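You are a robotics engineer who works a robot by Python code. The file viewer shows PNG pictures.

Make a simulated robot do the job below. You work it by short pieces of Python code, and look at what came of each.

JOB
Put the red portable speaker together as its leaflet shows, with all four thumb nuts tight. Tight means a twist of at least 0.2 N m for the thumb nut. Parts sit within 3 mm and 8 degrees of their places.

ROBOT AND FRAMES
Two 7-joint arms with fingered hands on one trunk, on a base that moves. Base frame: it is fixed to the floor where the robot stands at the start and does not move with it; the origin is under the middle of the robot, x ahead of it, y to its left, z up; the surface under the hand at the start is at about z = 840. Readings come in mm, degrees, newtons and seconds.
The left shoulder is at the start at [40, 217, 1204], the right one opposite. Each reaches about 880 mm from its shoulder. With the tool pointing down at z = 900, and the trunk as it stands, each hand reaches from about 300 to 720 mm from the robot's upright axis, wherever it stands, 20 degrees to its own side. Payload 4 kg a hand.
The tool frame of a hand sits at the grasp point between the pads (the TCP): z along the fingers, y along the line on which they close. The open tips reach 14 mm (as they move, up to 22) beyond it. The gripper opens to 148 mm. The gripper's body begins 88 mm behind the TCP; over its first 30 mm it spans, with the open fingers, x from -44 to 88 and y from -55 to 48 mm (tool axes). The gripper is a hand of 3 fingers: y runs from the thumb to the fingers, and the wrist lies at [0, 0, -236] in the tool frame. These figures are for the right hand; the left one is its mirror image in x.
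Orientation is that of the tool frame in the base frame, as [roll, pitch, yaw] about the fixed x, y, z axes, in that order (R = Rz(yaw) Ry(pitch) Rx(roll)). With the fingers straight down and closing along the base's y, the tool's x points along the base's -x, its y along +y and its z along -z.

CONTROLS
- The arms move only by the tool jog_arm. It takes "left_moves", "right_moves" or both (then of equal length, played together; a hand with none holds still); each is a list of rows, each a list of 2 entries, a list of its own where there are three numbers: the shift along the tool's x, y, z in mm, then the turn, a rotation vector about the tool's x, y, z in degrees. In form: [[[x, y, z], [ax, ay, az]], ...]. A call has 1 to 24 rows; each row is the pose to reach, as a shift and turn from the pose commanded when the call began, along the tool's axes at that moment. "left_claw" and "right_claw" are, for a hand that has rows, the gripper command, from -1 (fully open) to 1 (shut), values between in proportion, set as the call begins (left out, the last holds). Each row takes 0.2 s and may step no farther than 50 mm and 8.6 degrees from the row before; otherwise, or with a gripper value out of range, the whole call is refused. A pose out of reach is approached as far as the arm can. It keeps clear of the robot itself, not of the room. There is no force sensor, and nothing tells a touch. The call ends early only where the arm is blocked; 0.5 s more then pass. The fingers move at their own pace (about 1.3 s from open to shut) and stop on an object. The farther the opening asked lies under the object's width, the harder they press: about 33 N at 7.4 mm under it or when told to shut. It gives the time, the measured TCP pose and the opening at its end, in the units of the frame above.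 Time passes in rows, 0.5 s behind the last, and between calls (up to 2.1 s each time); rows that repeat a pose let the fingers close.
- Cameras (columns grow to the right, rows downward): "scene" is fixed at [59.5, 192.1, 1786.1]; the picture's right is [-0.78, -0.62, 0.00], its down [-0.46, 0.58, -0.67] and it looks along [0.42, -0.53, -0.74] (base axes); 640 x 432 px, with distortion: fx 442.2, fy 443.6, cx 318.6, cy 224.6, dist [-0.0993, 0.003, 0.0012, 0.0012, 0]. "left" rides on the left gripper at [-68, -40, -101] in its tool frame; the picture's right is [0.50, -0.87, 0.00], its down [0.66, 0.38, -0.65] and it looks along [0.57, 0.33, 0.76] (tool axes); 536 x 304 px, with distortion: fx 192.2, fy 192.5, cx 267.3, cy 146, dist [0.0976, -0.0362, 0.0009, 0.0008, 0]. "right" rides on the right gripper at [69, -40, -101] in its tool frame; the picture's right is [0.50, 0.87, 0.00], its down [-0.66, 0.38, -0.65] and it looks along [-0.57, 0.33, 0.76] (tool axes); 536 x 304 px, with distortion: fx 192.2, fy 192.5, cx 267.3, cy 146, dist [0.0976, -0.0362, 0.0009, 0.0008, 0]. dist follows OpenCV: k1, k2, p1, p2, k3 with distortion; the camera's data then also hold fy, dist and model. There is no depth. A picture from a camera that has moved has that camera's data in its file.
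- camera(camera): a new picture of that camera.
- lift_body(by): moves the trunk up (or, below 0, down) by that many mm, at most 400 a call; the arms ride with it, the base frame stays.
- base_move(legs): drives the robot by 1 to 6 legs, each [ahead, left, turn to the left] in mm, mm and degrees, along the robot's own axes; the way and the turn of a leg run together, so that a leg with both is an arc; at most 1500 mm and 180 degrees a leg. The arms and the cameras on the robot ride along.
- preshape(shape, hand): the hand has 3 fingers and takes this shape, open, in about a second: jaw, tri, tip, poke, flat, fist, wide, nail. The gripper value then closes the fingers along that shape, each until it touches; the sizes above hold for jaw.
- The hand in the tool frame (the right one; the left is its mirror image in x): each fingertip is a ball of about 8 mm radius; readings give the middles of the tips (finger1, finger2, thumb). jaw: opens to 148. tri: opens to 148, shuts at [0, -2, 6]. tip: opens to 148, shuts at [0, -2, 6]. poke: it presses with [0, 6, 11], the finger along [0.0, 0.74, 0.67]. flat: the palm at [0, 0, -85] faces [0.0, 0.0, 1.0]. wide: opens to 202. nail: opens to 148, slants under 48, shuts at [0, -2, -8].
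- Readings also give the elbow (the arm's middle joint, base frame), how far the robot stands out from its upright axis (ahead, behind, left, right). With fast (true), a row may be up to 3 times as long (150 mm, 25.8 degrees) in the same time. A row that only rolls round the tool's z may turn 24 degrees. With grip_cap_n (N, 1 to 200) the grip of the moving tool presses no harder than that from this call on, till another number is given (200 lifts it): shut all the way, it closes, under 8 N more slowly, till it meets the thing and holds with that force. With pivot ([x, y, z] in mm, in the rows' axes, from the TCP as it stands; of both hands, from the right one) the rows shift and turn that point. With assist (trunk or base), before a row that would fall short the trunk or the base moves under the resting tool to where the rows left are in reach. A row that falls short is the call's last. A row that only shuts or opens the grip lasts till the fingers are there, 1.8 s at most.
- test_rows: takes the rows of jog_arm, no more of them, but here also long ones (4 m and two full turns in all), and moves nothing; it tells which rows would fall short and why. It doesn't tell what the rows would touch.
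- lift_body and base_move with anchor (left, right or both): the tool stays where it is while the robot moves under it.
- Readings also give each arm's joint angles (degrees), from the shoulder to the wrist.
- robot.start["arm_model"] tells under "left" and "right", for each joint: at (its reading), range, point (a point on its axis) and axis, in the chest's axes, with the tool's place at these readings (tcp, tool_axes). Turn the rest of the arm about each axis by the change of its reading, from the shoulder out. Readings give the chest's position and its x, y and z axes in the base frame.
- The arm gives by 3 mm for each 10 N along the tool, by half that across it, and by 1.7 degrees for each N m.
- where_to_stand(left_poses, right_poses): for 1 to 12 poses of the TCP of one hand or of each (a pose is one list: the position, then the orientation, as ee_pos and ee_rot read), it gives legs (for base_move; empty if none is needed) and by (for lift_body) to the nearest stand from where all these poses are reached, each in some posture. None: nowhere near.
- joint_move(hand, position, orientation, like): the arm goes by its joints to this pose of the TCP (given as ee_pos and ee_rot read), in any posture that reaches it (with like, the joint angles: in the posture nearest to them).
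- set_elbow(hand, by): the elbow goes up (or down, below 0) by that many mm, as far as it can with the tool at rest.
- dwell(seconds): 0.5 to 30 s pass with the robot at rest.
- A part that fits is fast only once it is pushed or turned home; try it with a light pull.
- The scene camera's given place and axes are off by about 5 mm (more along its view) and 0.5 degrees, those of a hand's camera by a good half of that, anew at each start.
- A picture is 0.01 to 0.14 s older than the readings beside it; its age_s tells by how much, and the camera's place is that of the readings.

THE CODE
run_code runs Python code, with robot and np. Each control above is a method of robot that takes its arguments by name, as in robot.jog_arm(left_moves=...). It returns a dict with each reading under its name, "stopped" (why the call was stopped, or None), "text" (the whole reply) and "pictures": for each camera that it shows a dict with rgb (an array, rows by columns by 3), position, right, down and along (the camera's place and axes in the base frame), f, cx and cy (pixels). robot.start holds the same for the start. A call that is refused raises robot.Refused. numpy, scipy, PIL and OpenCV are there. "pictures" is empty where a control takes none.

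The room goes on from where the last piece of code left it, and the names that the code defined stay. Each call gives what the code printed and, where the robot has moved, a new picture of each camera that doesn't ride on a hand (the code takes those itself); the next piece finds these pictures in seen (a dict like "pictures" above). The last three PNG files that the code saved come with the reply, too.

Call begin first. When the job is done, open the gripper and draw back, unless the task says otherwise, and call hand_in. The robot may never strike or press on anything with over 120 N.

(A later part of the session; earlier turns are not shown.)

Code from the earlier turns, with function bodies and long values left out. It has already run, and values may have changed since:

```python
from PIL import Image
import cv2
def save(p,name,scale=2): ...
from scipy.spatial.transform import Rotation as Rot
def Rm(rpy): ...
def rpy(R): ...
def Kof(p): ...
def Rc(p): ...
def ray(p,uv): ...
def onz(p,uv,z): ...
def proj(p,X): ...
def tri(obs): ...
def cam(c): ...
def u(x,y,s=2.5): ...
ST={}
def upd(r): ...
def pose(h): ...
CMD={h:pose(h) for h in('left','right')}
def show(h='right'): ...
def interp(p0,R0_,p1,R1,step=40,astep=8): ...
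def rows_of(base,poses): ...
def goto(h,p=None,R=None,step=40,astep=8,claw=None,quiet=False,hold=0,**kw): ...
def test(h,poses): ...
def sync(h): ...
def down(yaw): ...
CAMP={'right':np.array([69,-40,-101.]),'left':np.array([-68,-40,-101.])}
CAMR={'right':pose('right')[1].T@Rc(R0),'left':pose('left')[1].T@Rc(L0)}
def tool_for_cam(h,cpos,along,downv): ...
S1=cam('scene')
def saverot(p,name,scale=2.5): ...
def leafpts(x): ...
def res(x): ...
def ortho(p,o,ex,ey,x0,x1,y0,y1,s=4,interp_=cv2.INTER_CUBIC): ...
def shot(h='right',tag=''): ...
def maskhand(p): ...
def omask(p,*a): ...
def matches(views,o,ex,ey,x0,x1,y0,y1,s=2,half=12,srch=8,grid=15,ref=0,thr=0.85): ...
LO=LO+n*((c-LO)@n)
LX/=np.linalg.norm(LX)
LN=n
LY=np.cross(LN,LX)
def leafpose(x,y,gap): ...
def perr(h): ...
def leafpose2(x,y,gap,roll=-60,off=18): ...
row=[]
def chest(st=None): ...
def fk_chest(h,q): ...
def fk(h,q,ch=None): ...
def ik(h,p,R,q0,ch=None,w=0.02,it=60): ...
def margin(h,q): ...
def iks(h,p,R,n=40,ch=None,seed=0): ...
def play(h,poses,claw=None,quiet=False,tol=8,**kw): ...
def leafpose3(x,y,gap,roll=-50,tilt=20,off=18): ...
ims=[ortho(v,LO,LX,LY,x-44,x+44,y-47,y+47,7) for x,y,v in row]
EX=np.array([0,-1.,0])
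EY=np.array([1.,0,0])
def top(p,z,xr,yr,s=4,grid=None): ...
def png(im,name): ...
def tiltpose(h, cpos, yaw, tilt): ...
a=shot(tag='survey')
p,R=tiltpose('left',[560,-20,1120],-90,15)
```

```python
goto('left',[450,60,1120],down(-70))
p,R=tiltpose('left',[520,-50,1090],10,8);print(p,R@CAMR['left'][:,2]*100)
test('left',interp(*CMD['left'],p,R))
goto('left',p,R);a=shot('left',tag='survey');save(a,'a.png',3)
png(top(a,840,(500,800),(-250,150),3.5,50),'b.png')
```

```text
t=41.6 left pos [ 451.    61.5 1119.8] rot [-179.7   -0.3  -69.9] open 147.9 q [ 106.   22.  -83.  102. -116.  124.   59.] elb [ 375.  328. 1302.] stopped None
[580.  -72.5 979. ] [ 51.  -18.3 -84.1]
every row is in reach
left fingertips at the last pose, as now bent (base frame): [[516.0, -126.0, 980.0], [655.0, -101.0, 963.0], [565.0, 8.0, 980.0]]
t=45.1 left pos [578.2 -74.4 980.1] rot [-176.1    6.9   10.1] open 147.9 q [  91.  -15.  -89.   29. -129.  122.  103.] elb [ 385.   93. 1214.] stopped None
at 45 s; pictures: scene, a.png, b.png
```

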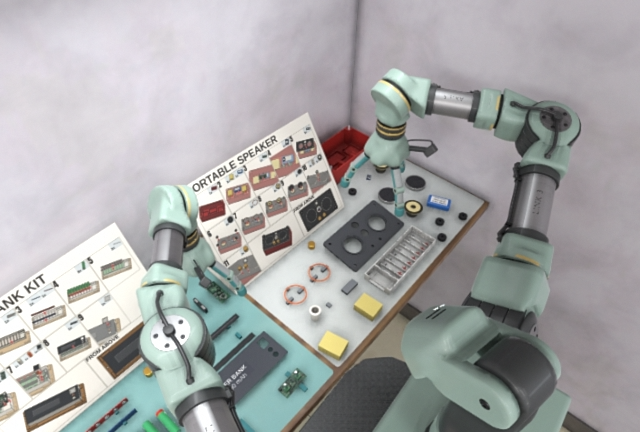

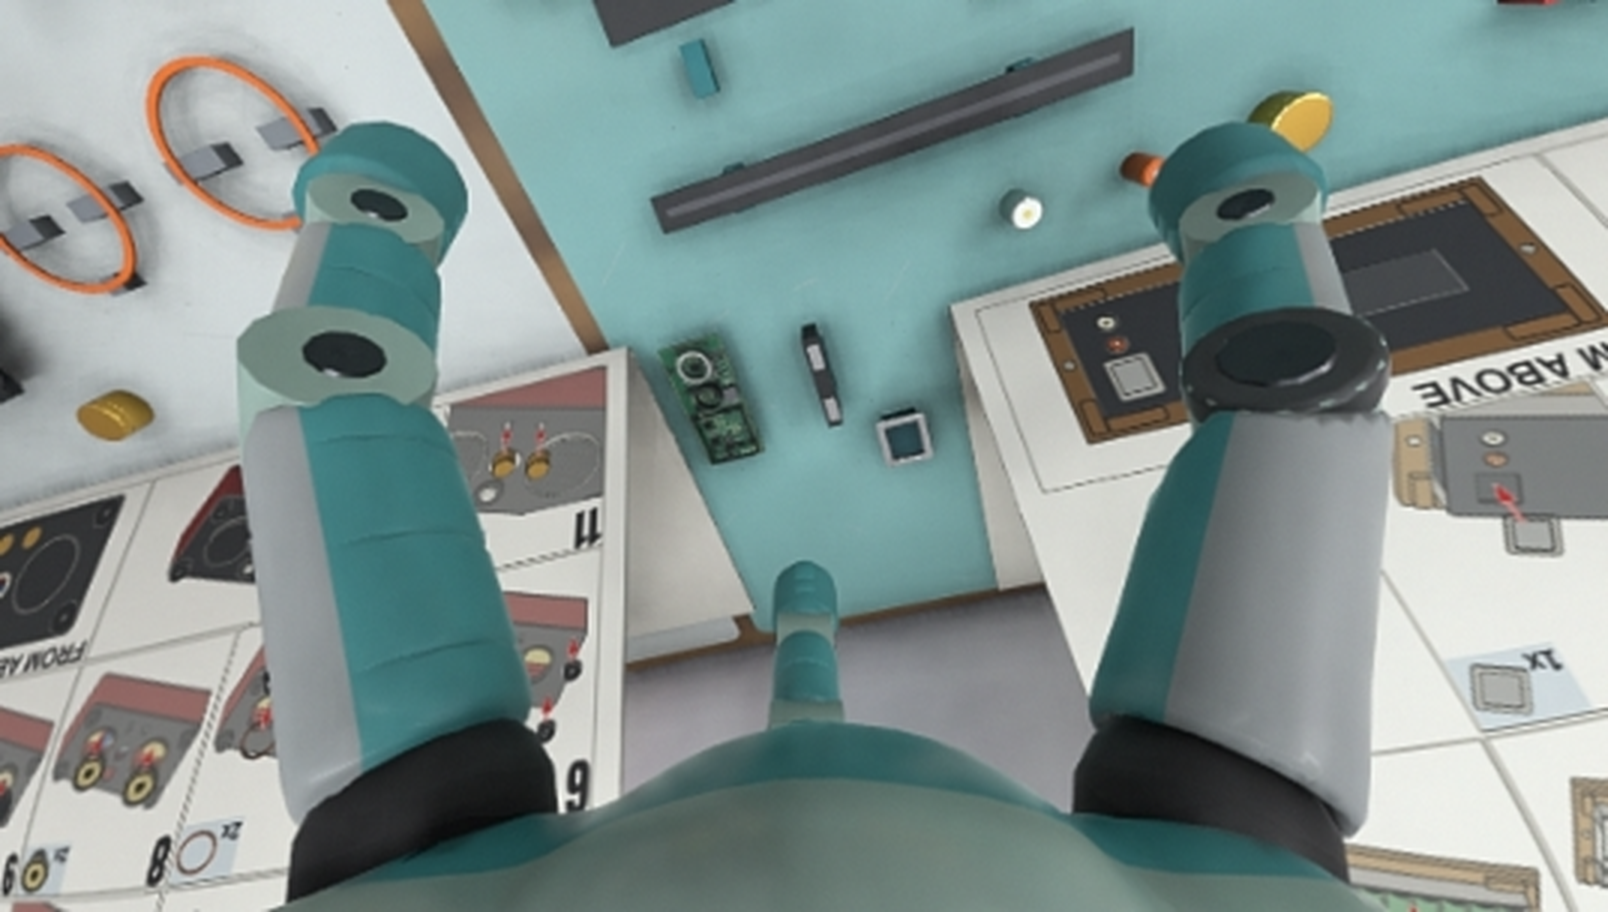

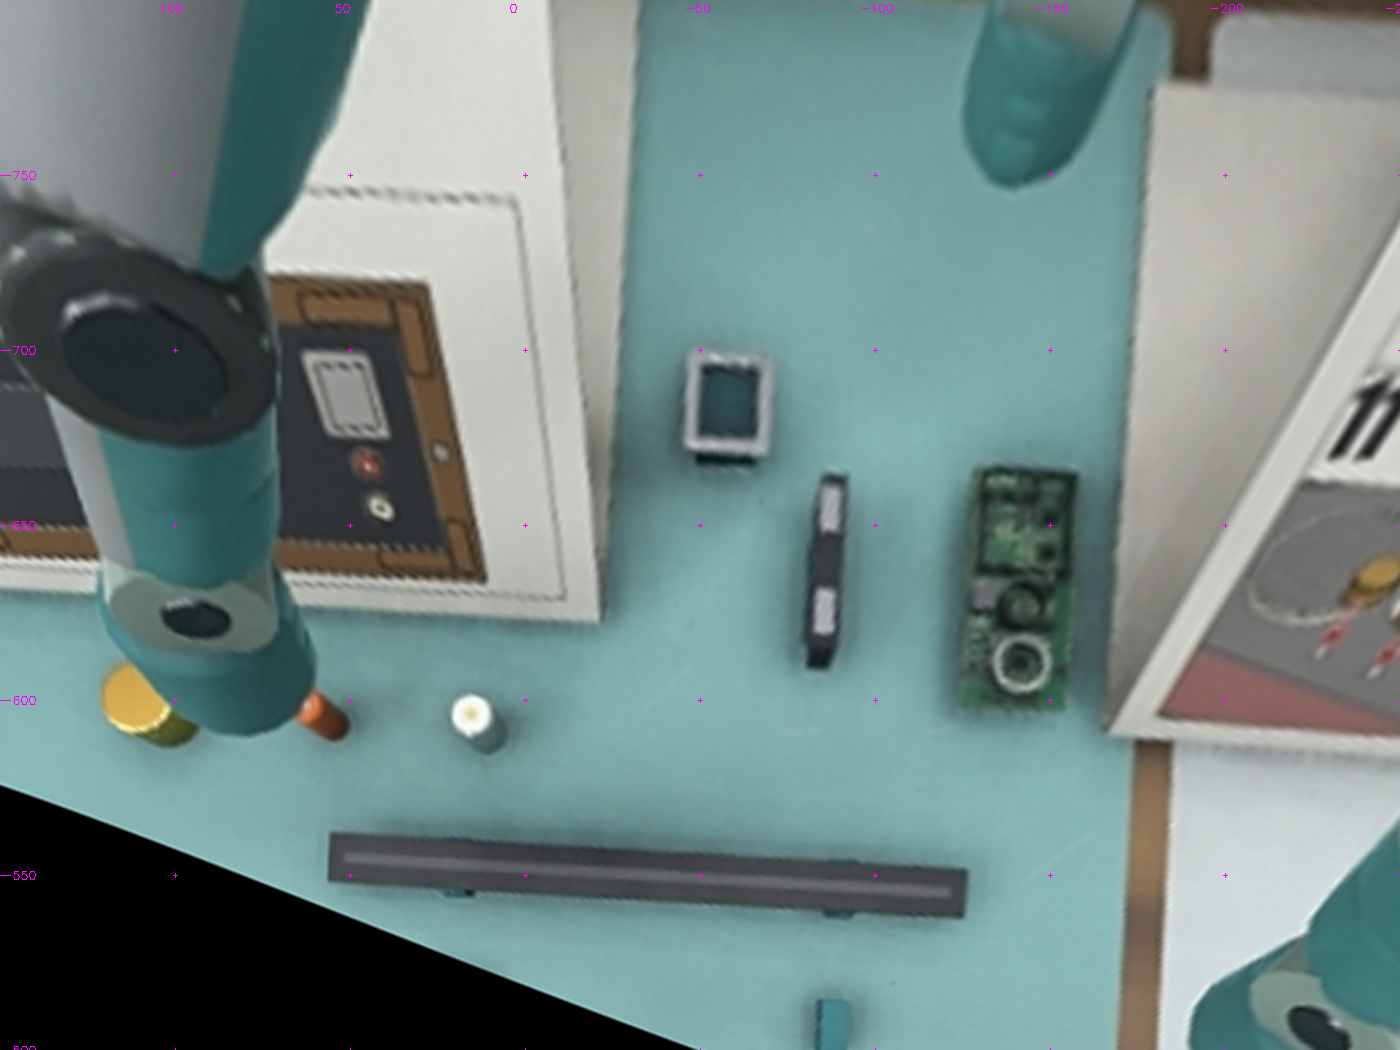

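```python
goto('left',*tiltpose('left',[480,60,1120],0,15));a=shot('left',tag='survey')
png(top(a,840,(400,700),(-150,300),3,50),'a.png')
goto('left',*tiltpose('left',[330,0,1070],-30,15));a=shot('left',tag='survey');save(a,'c.png',3)
png(top(a,840,(250,500),(-250,100),4,50),'b.png')
```

```text
t=47.1 left pos [ 524.    35.7 1002.9] rot [-172.5   12.9    1. ] open 147.9 q [  94.    7.  -90.   67. -127.  132.  103.] elb [ 406.  233. 1225.] stopped None
t=48.6 left pos [353.6 -45.  953.8] rot [-172.5   12.9  -29.3] open 147.9 q [  87.   -0.  -89.  101. -129.  128.  117.] elb [ 405.  182. 1176.] stopped None
at 49 s; pictures: scene, a.png, c.png, b.png
```

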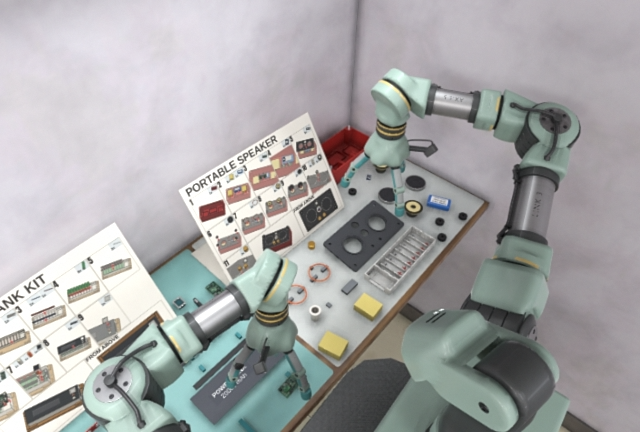

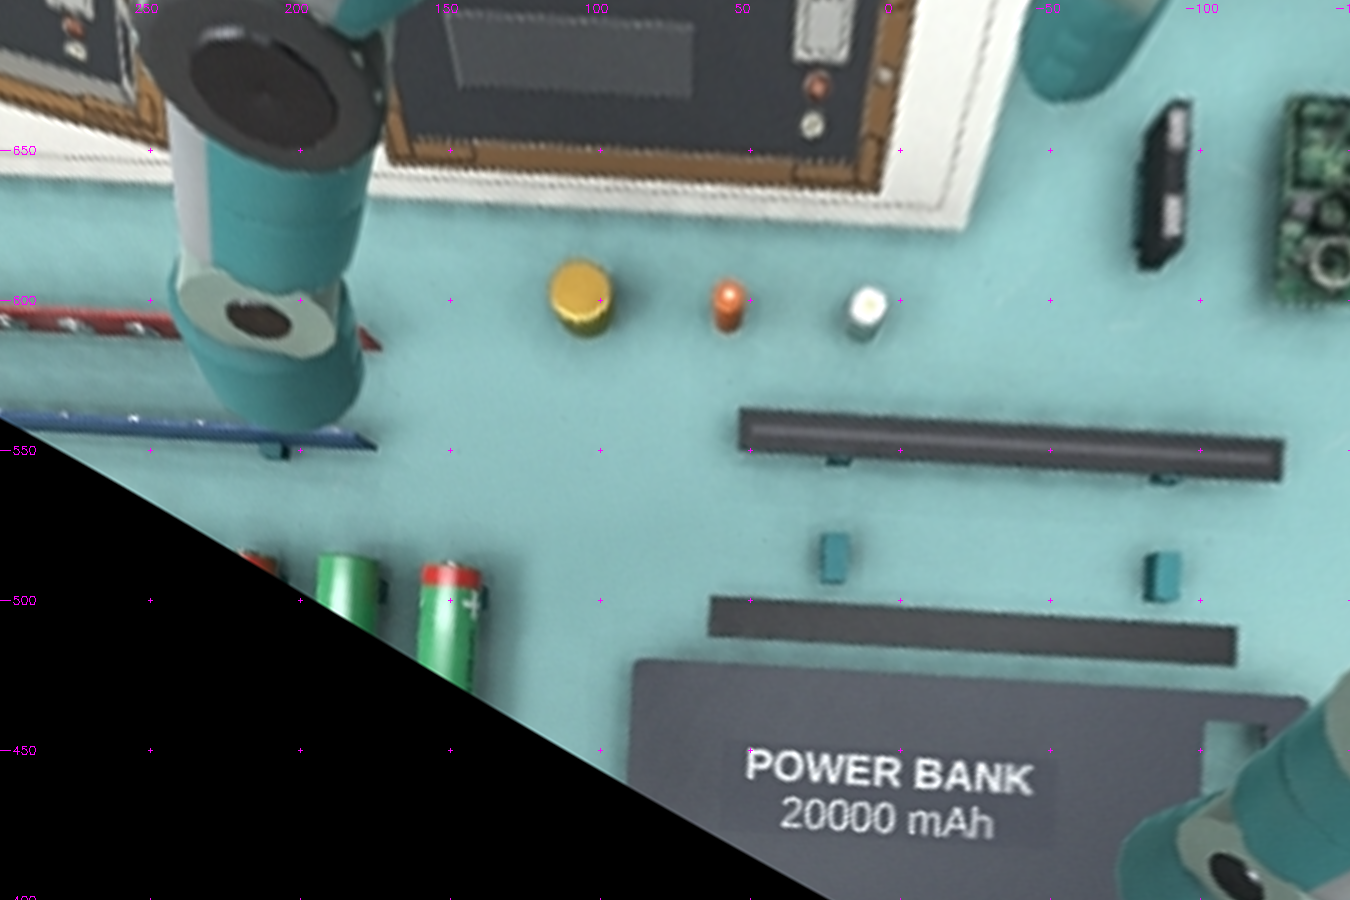

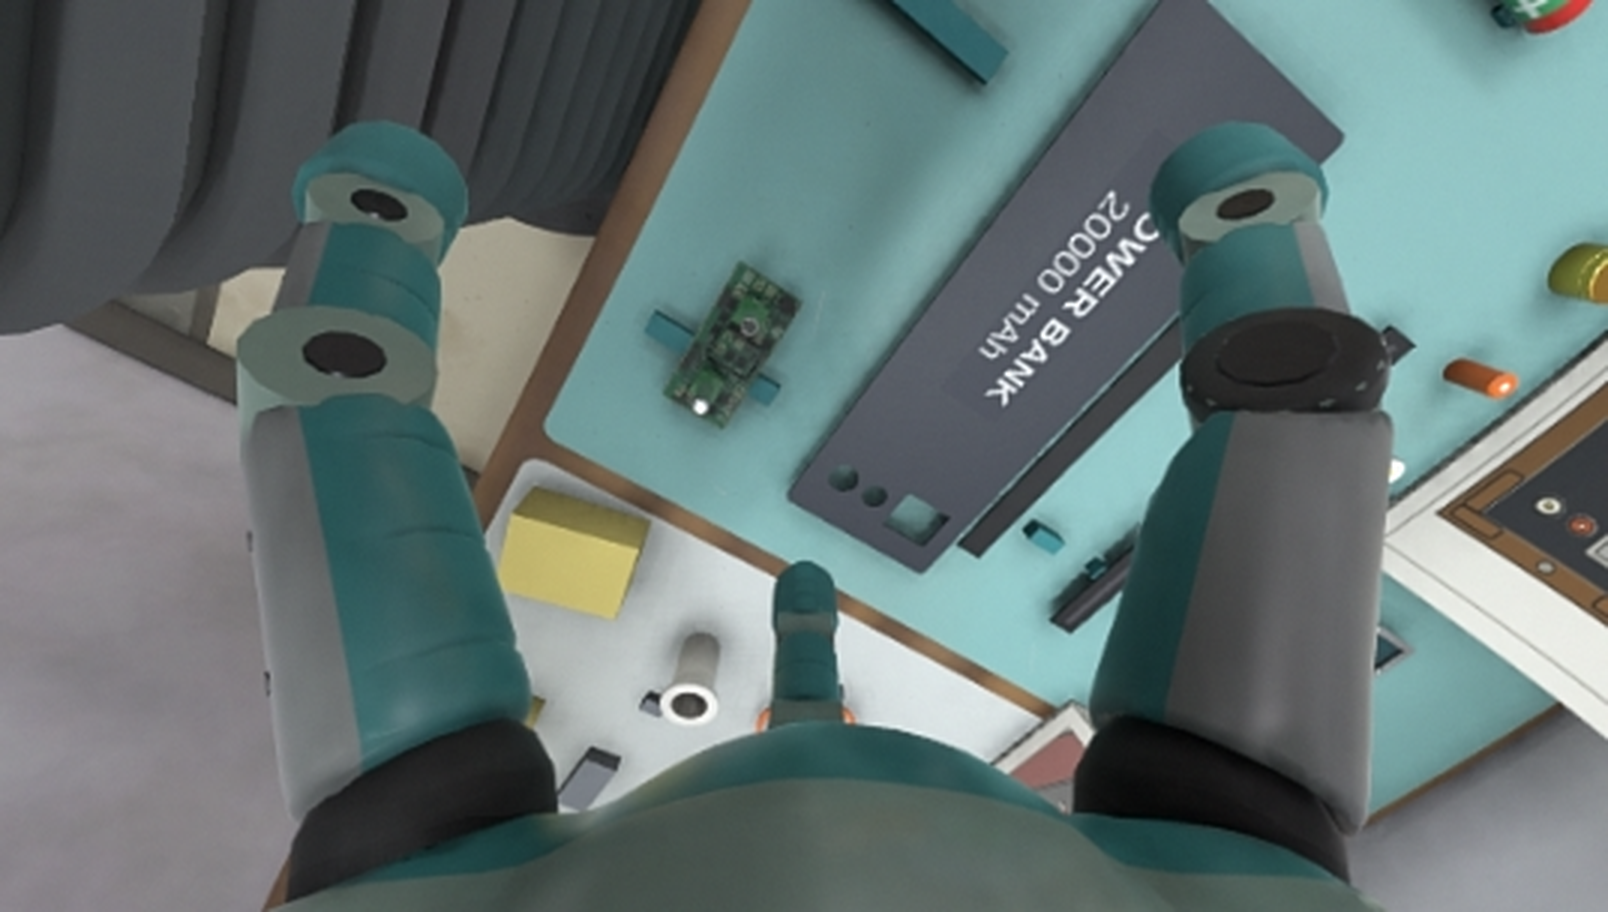

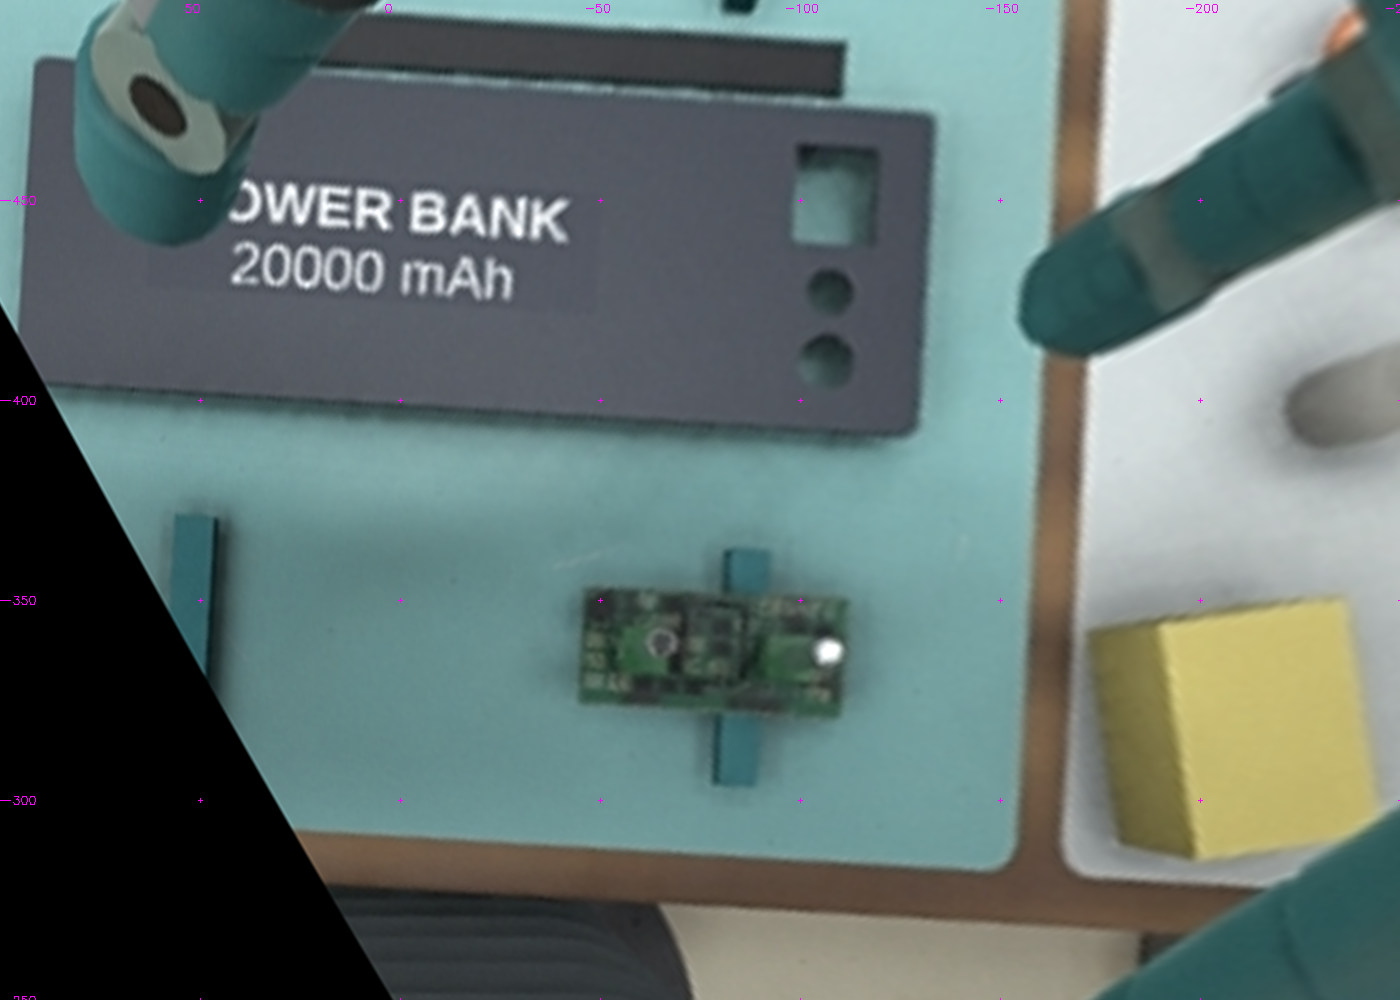

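```python
goto('left',*tiltpose('left',[340,150,1180],-30,10))
goto('left',*tiltpose('left',[380,330,1180],0,15));a=shot('left',tag='survey')
png(top(a,840,(300,750),(50,550),2.8,50),'a.png')
goto('left',*tiltpose('left',[380,520,1180],20,15));a=shot('left',tag='survey');save(a,'c.png',3)
png(top(a,840,(300,800),(300,850),2.5,50),'b.png')
```

```text
t=50.2 left pos [ 369.6   98.3 1065.7] rot [-175.1    8.7  -29.8] open 147.9 q [  99.   24.  -80.  118. -120.  134.  106.] elb [ 380.  340. 1254.] stopped None
t=52.0 left pos [ 423.2  307.5 1060.5] rot [-172.8   13.1    0.9] open 147.9 q [ 106.   51.  -95.  104. -125.  138.   92.] elb [ 281.  483. 1264.] stopped None
t=53.8 left pos [ 430.8  512.4 1062.7] rot [-172.6   12.9   20.6] open 147.9 q [ 116.   64. -111.   79. -133.  140.   68.] elb [ 209.  536. 1267.] stopped None
at 54 s; pictures: scene, a.png, c.png, b.png
```

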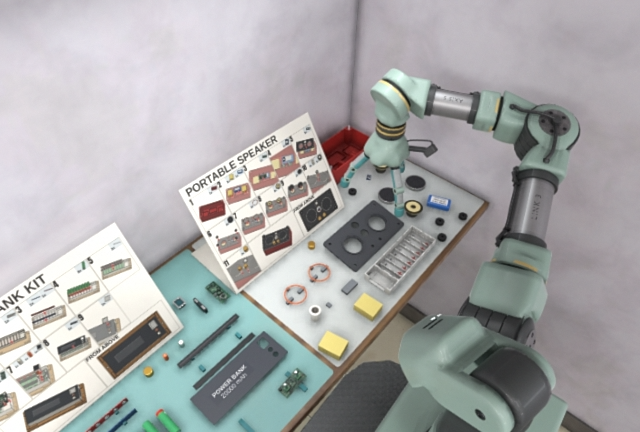

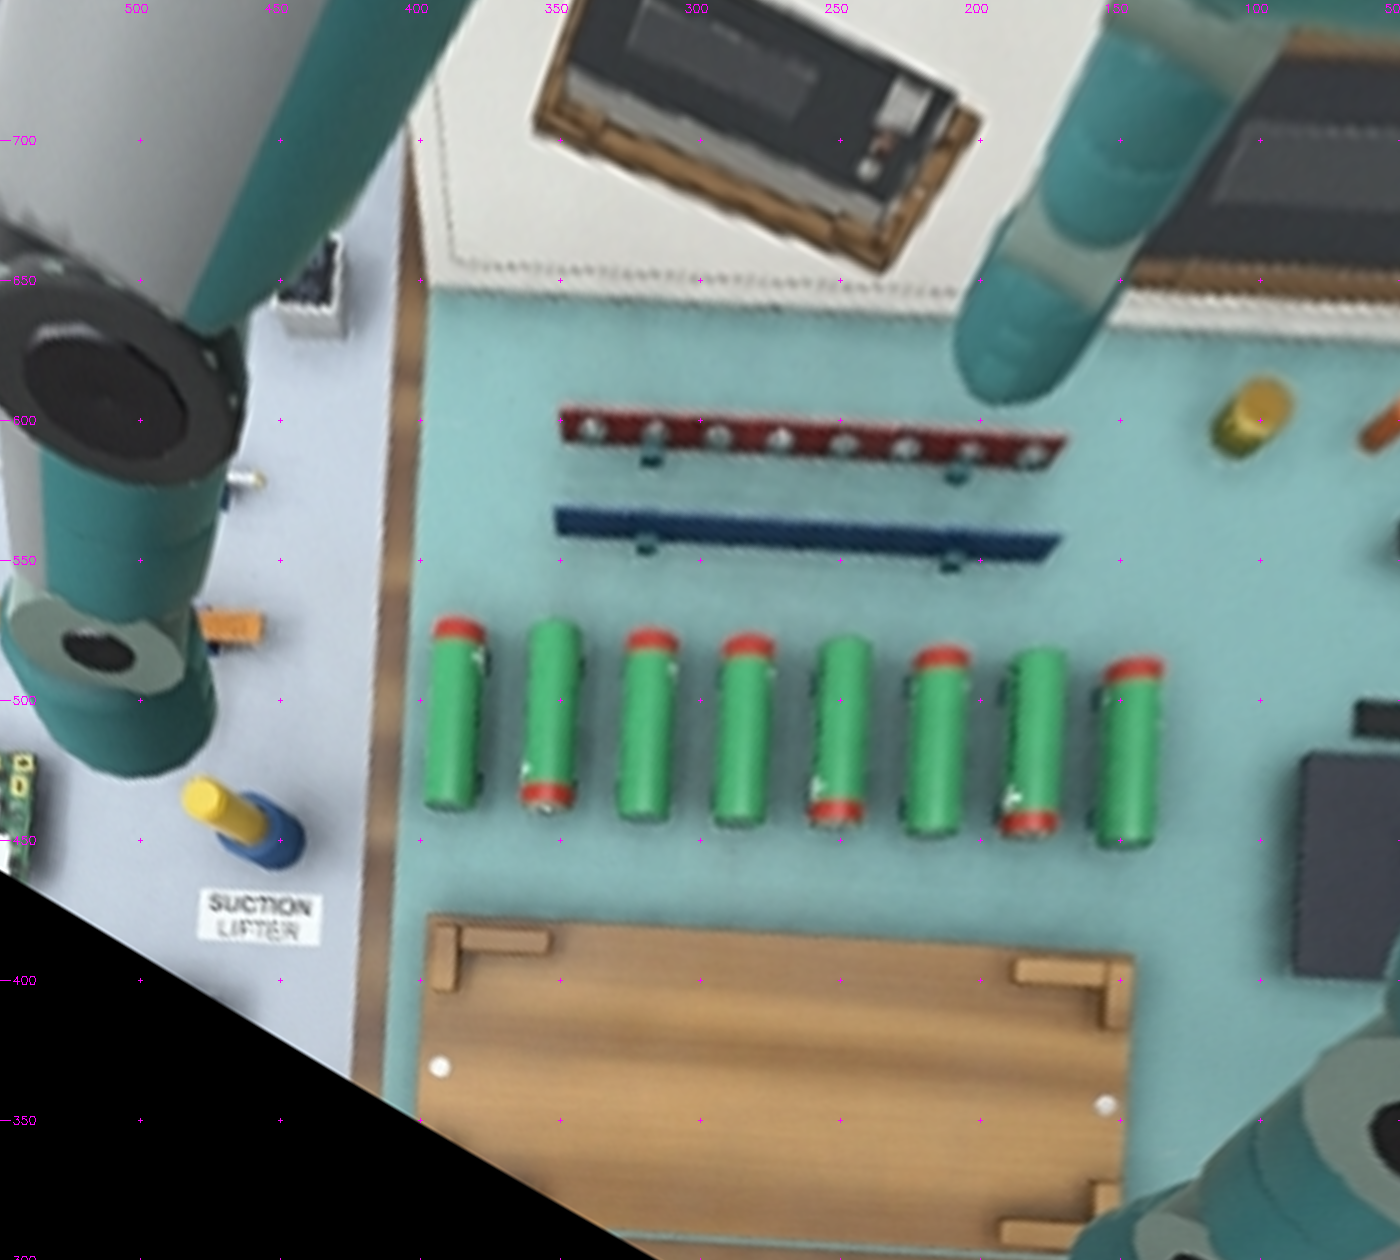

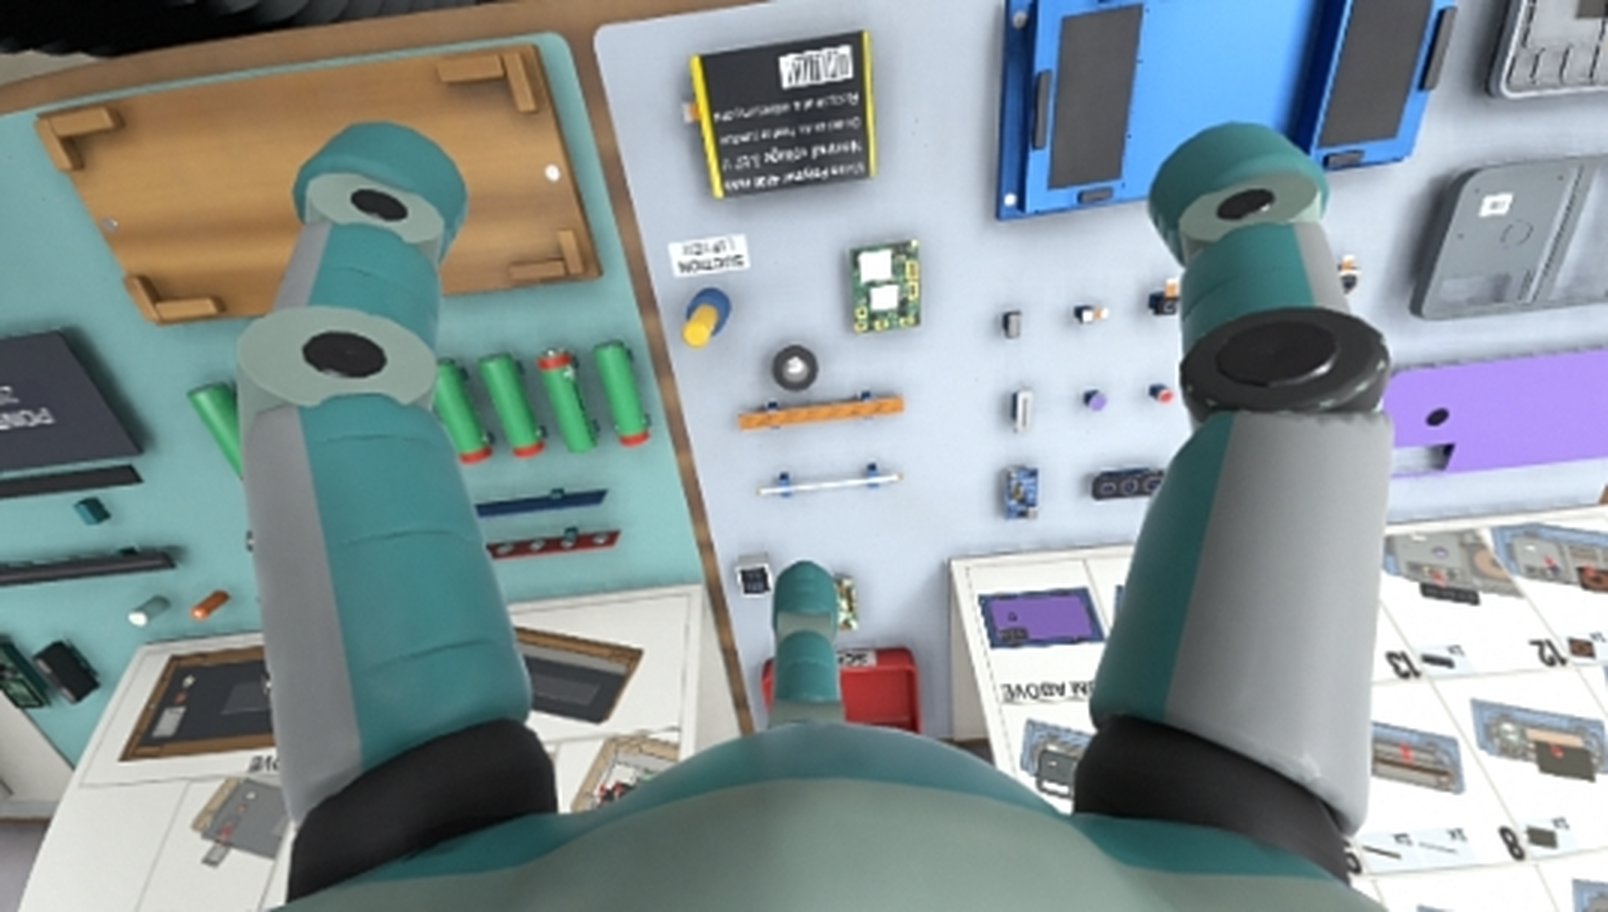

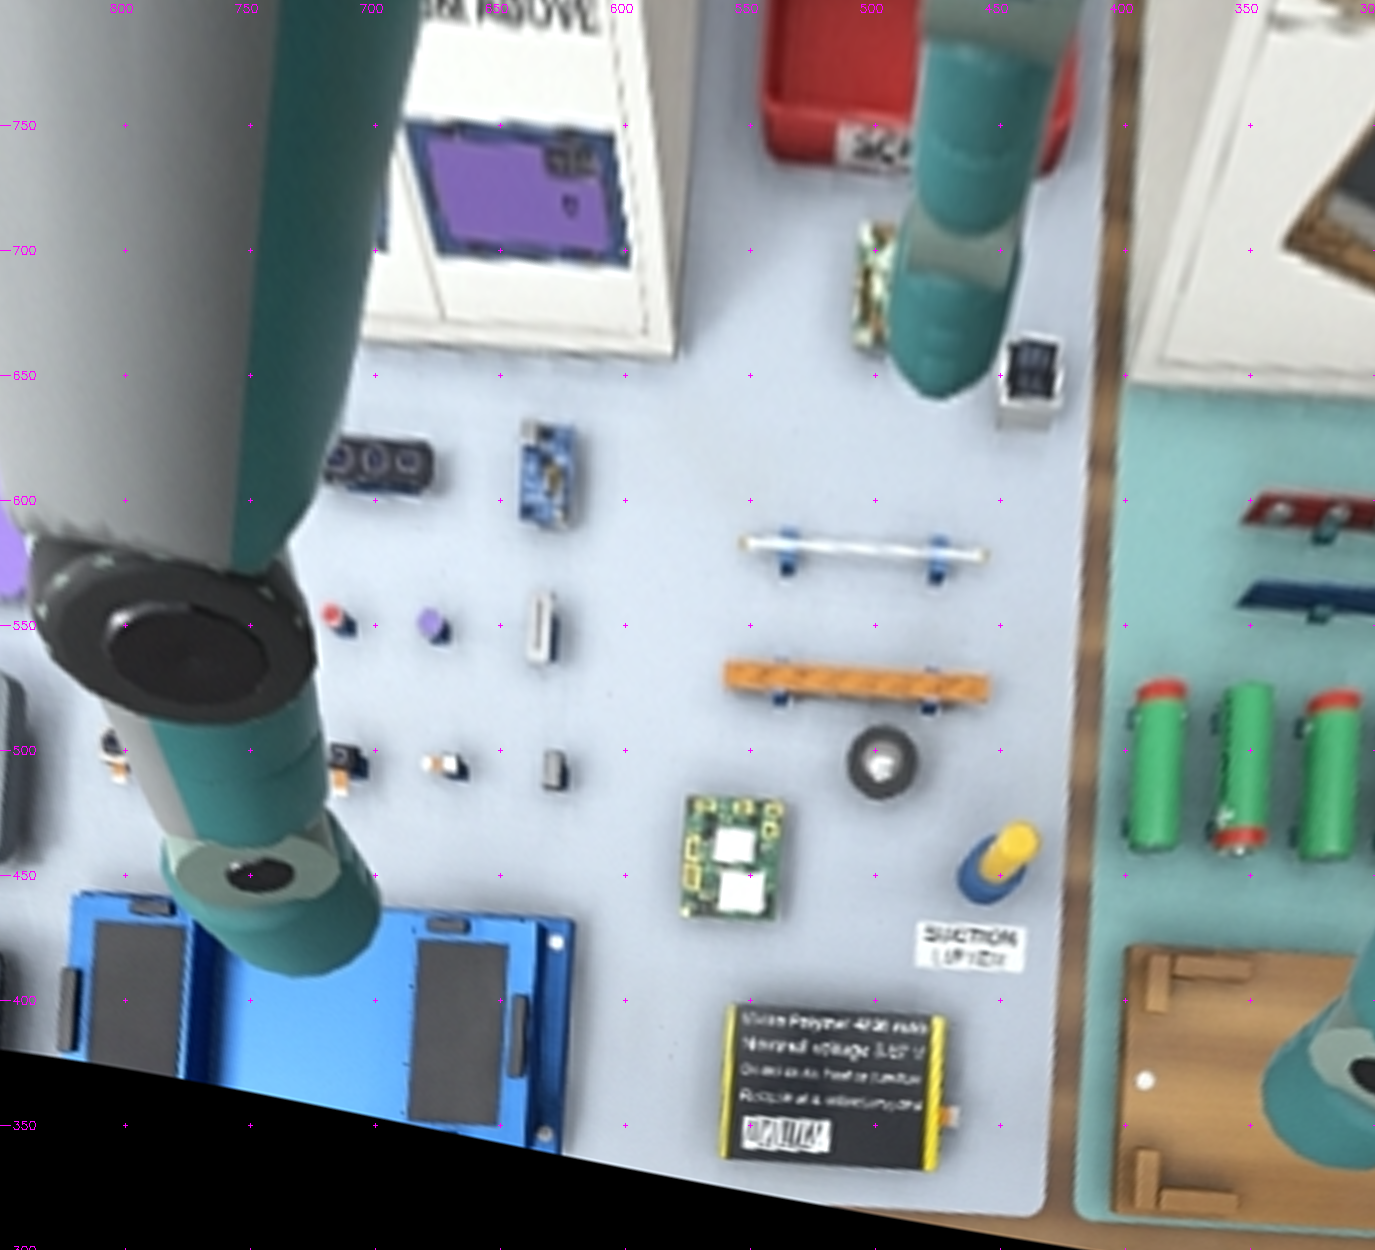

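```python
goto('right',*tiltpose('right',[400,-560,1130],150,15));a=shot(tag='survey')
png(top(a,840,(300,650),(-780,-350),3.2,50),'a.png')
print(ST['stands out'])
goto('right',*tiltpose('right',[330,-700,1130],150,15));a=shot(tag='survey');print(ST['stands out'])
png(top(a,840,(230,650),(-930,-500),3.2,50),'b.png')
goto('right',*tiltpose('right',[420,-660,1130],130,-5));a=shot(tag='survey');save(a,'c.png',3);print(ST['stands out'])
```

```text
t=56.2 right pos [ 451.2 -561.7 1012.1] rot [-172.4  -12.8  148.9] open 147.9 q [-54. 126.  28.  63. -91. 106.  80.] elb [ 240. -503. 1306.] stopped None
[575.0, 276.0, 602.0, 643.0]
t=58.3 right pos [ 380.8 -701.5 1010.8] rot [-172.3  -12.8  149.2] open 147.9 q [-58. 121.  21.  39. -92. 111.  50.] elb [ 222. -526. 1274.] stopped None
[554.0, 276.0, 601.0, 783.0]
t=59.9 right pos [ 503.5 -689.6 1034.3] rot [177.4   4.6 129.9] open 147.9 q [-66. 133.   1.  22. -46.  96.  68.] elb [ 280. -484. 1266.] stopped None
[591.0, 276.0, 602.0, 755.0]
at 60 s; pictures: scene, a.png, b.png, c.png
```

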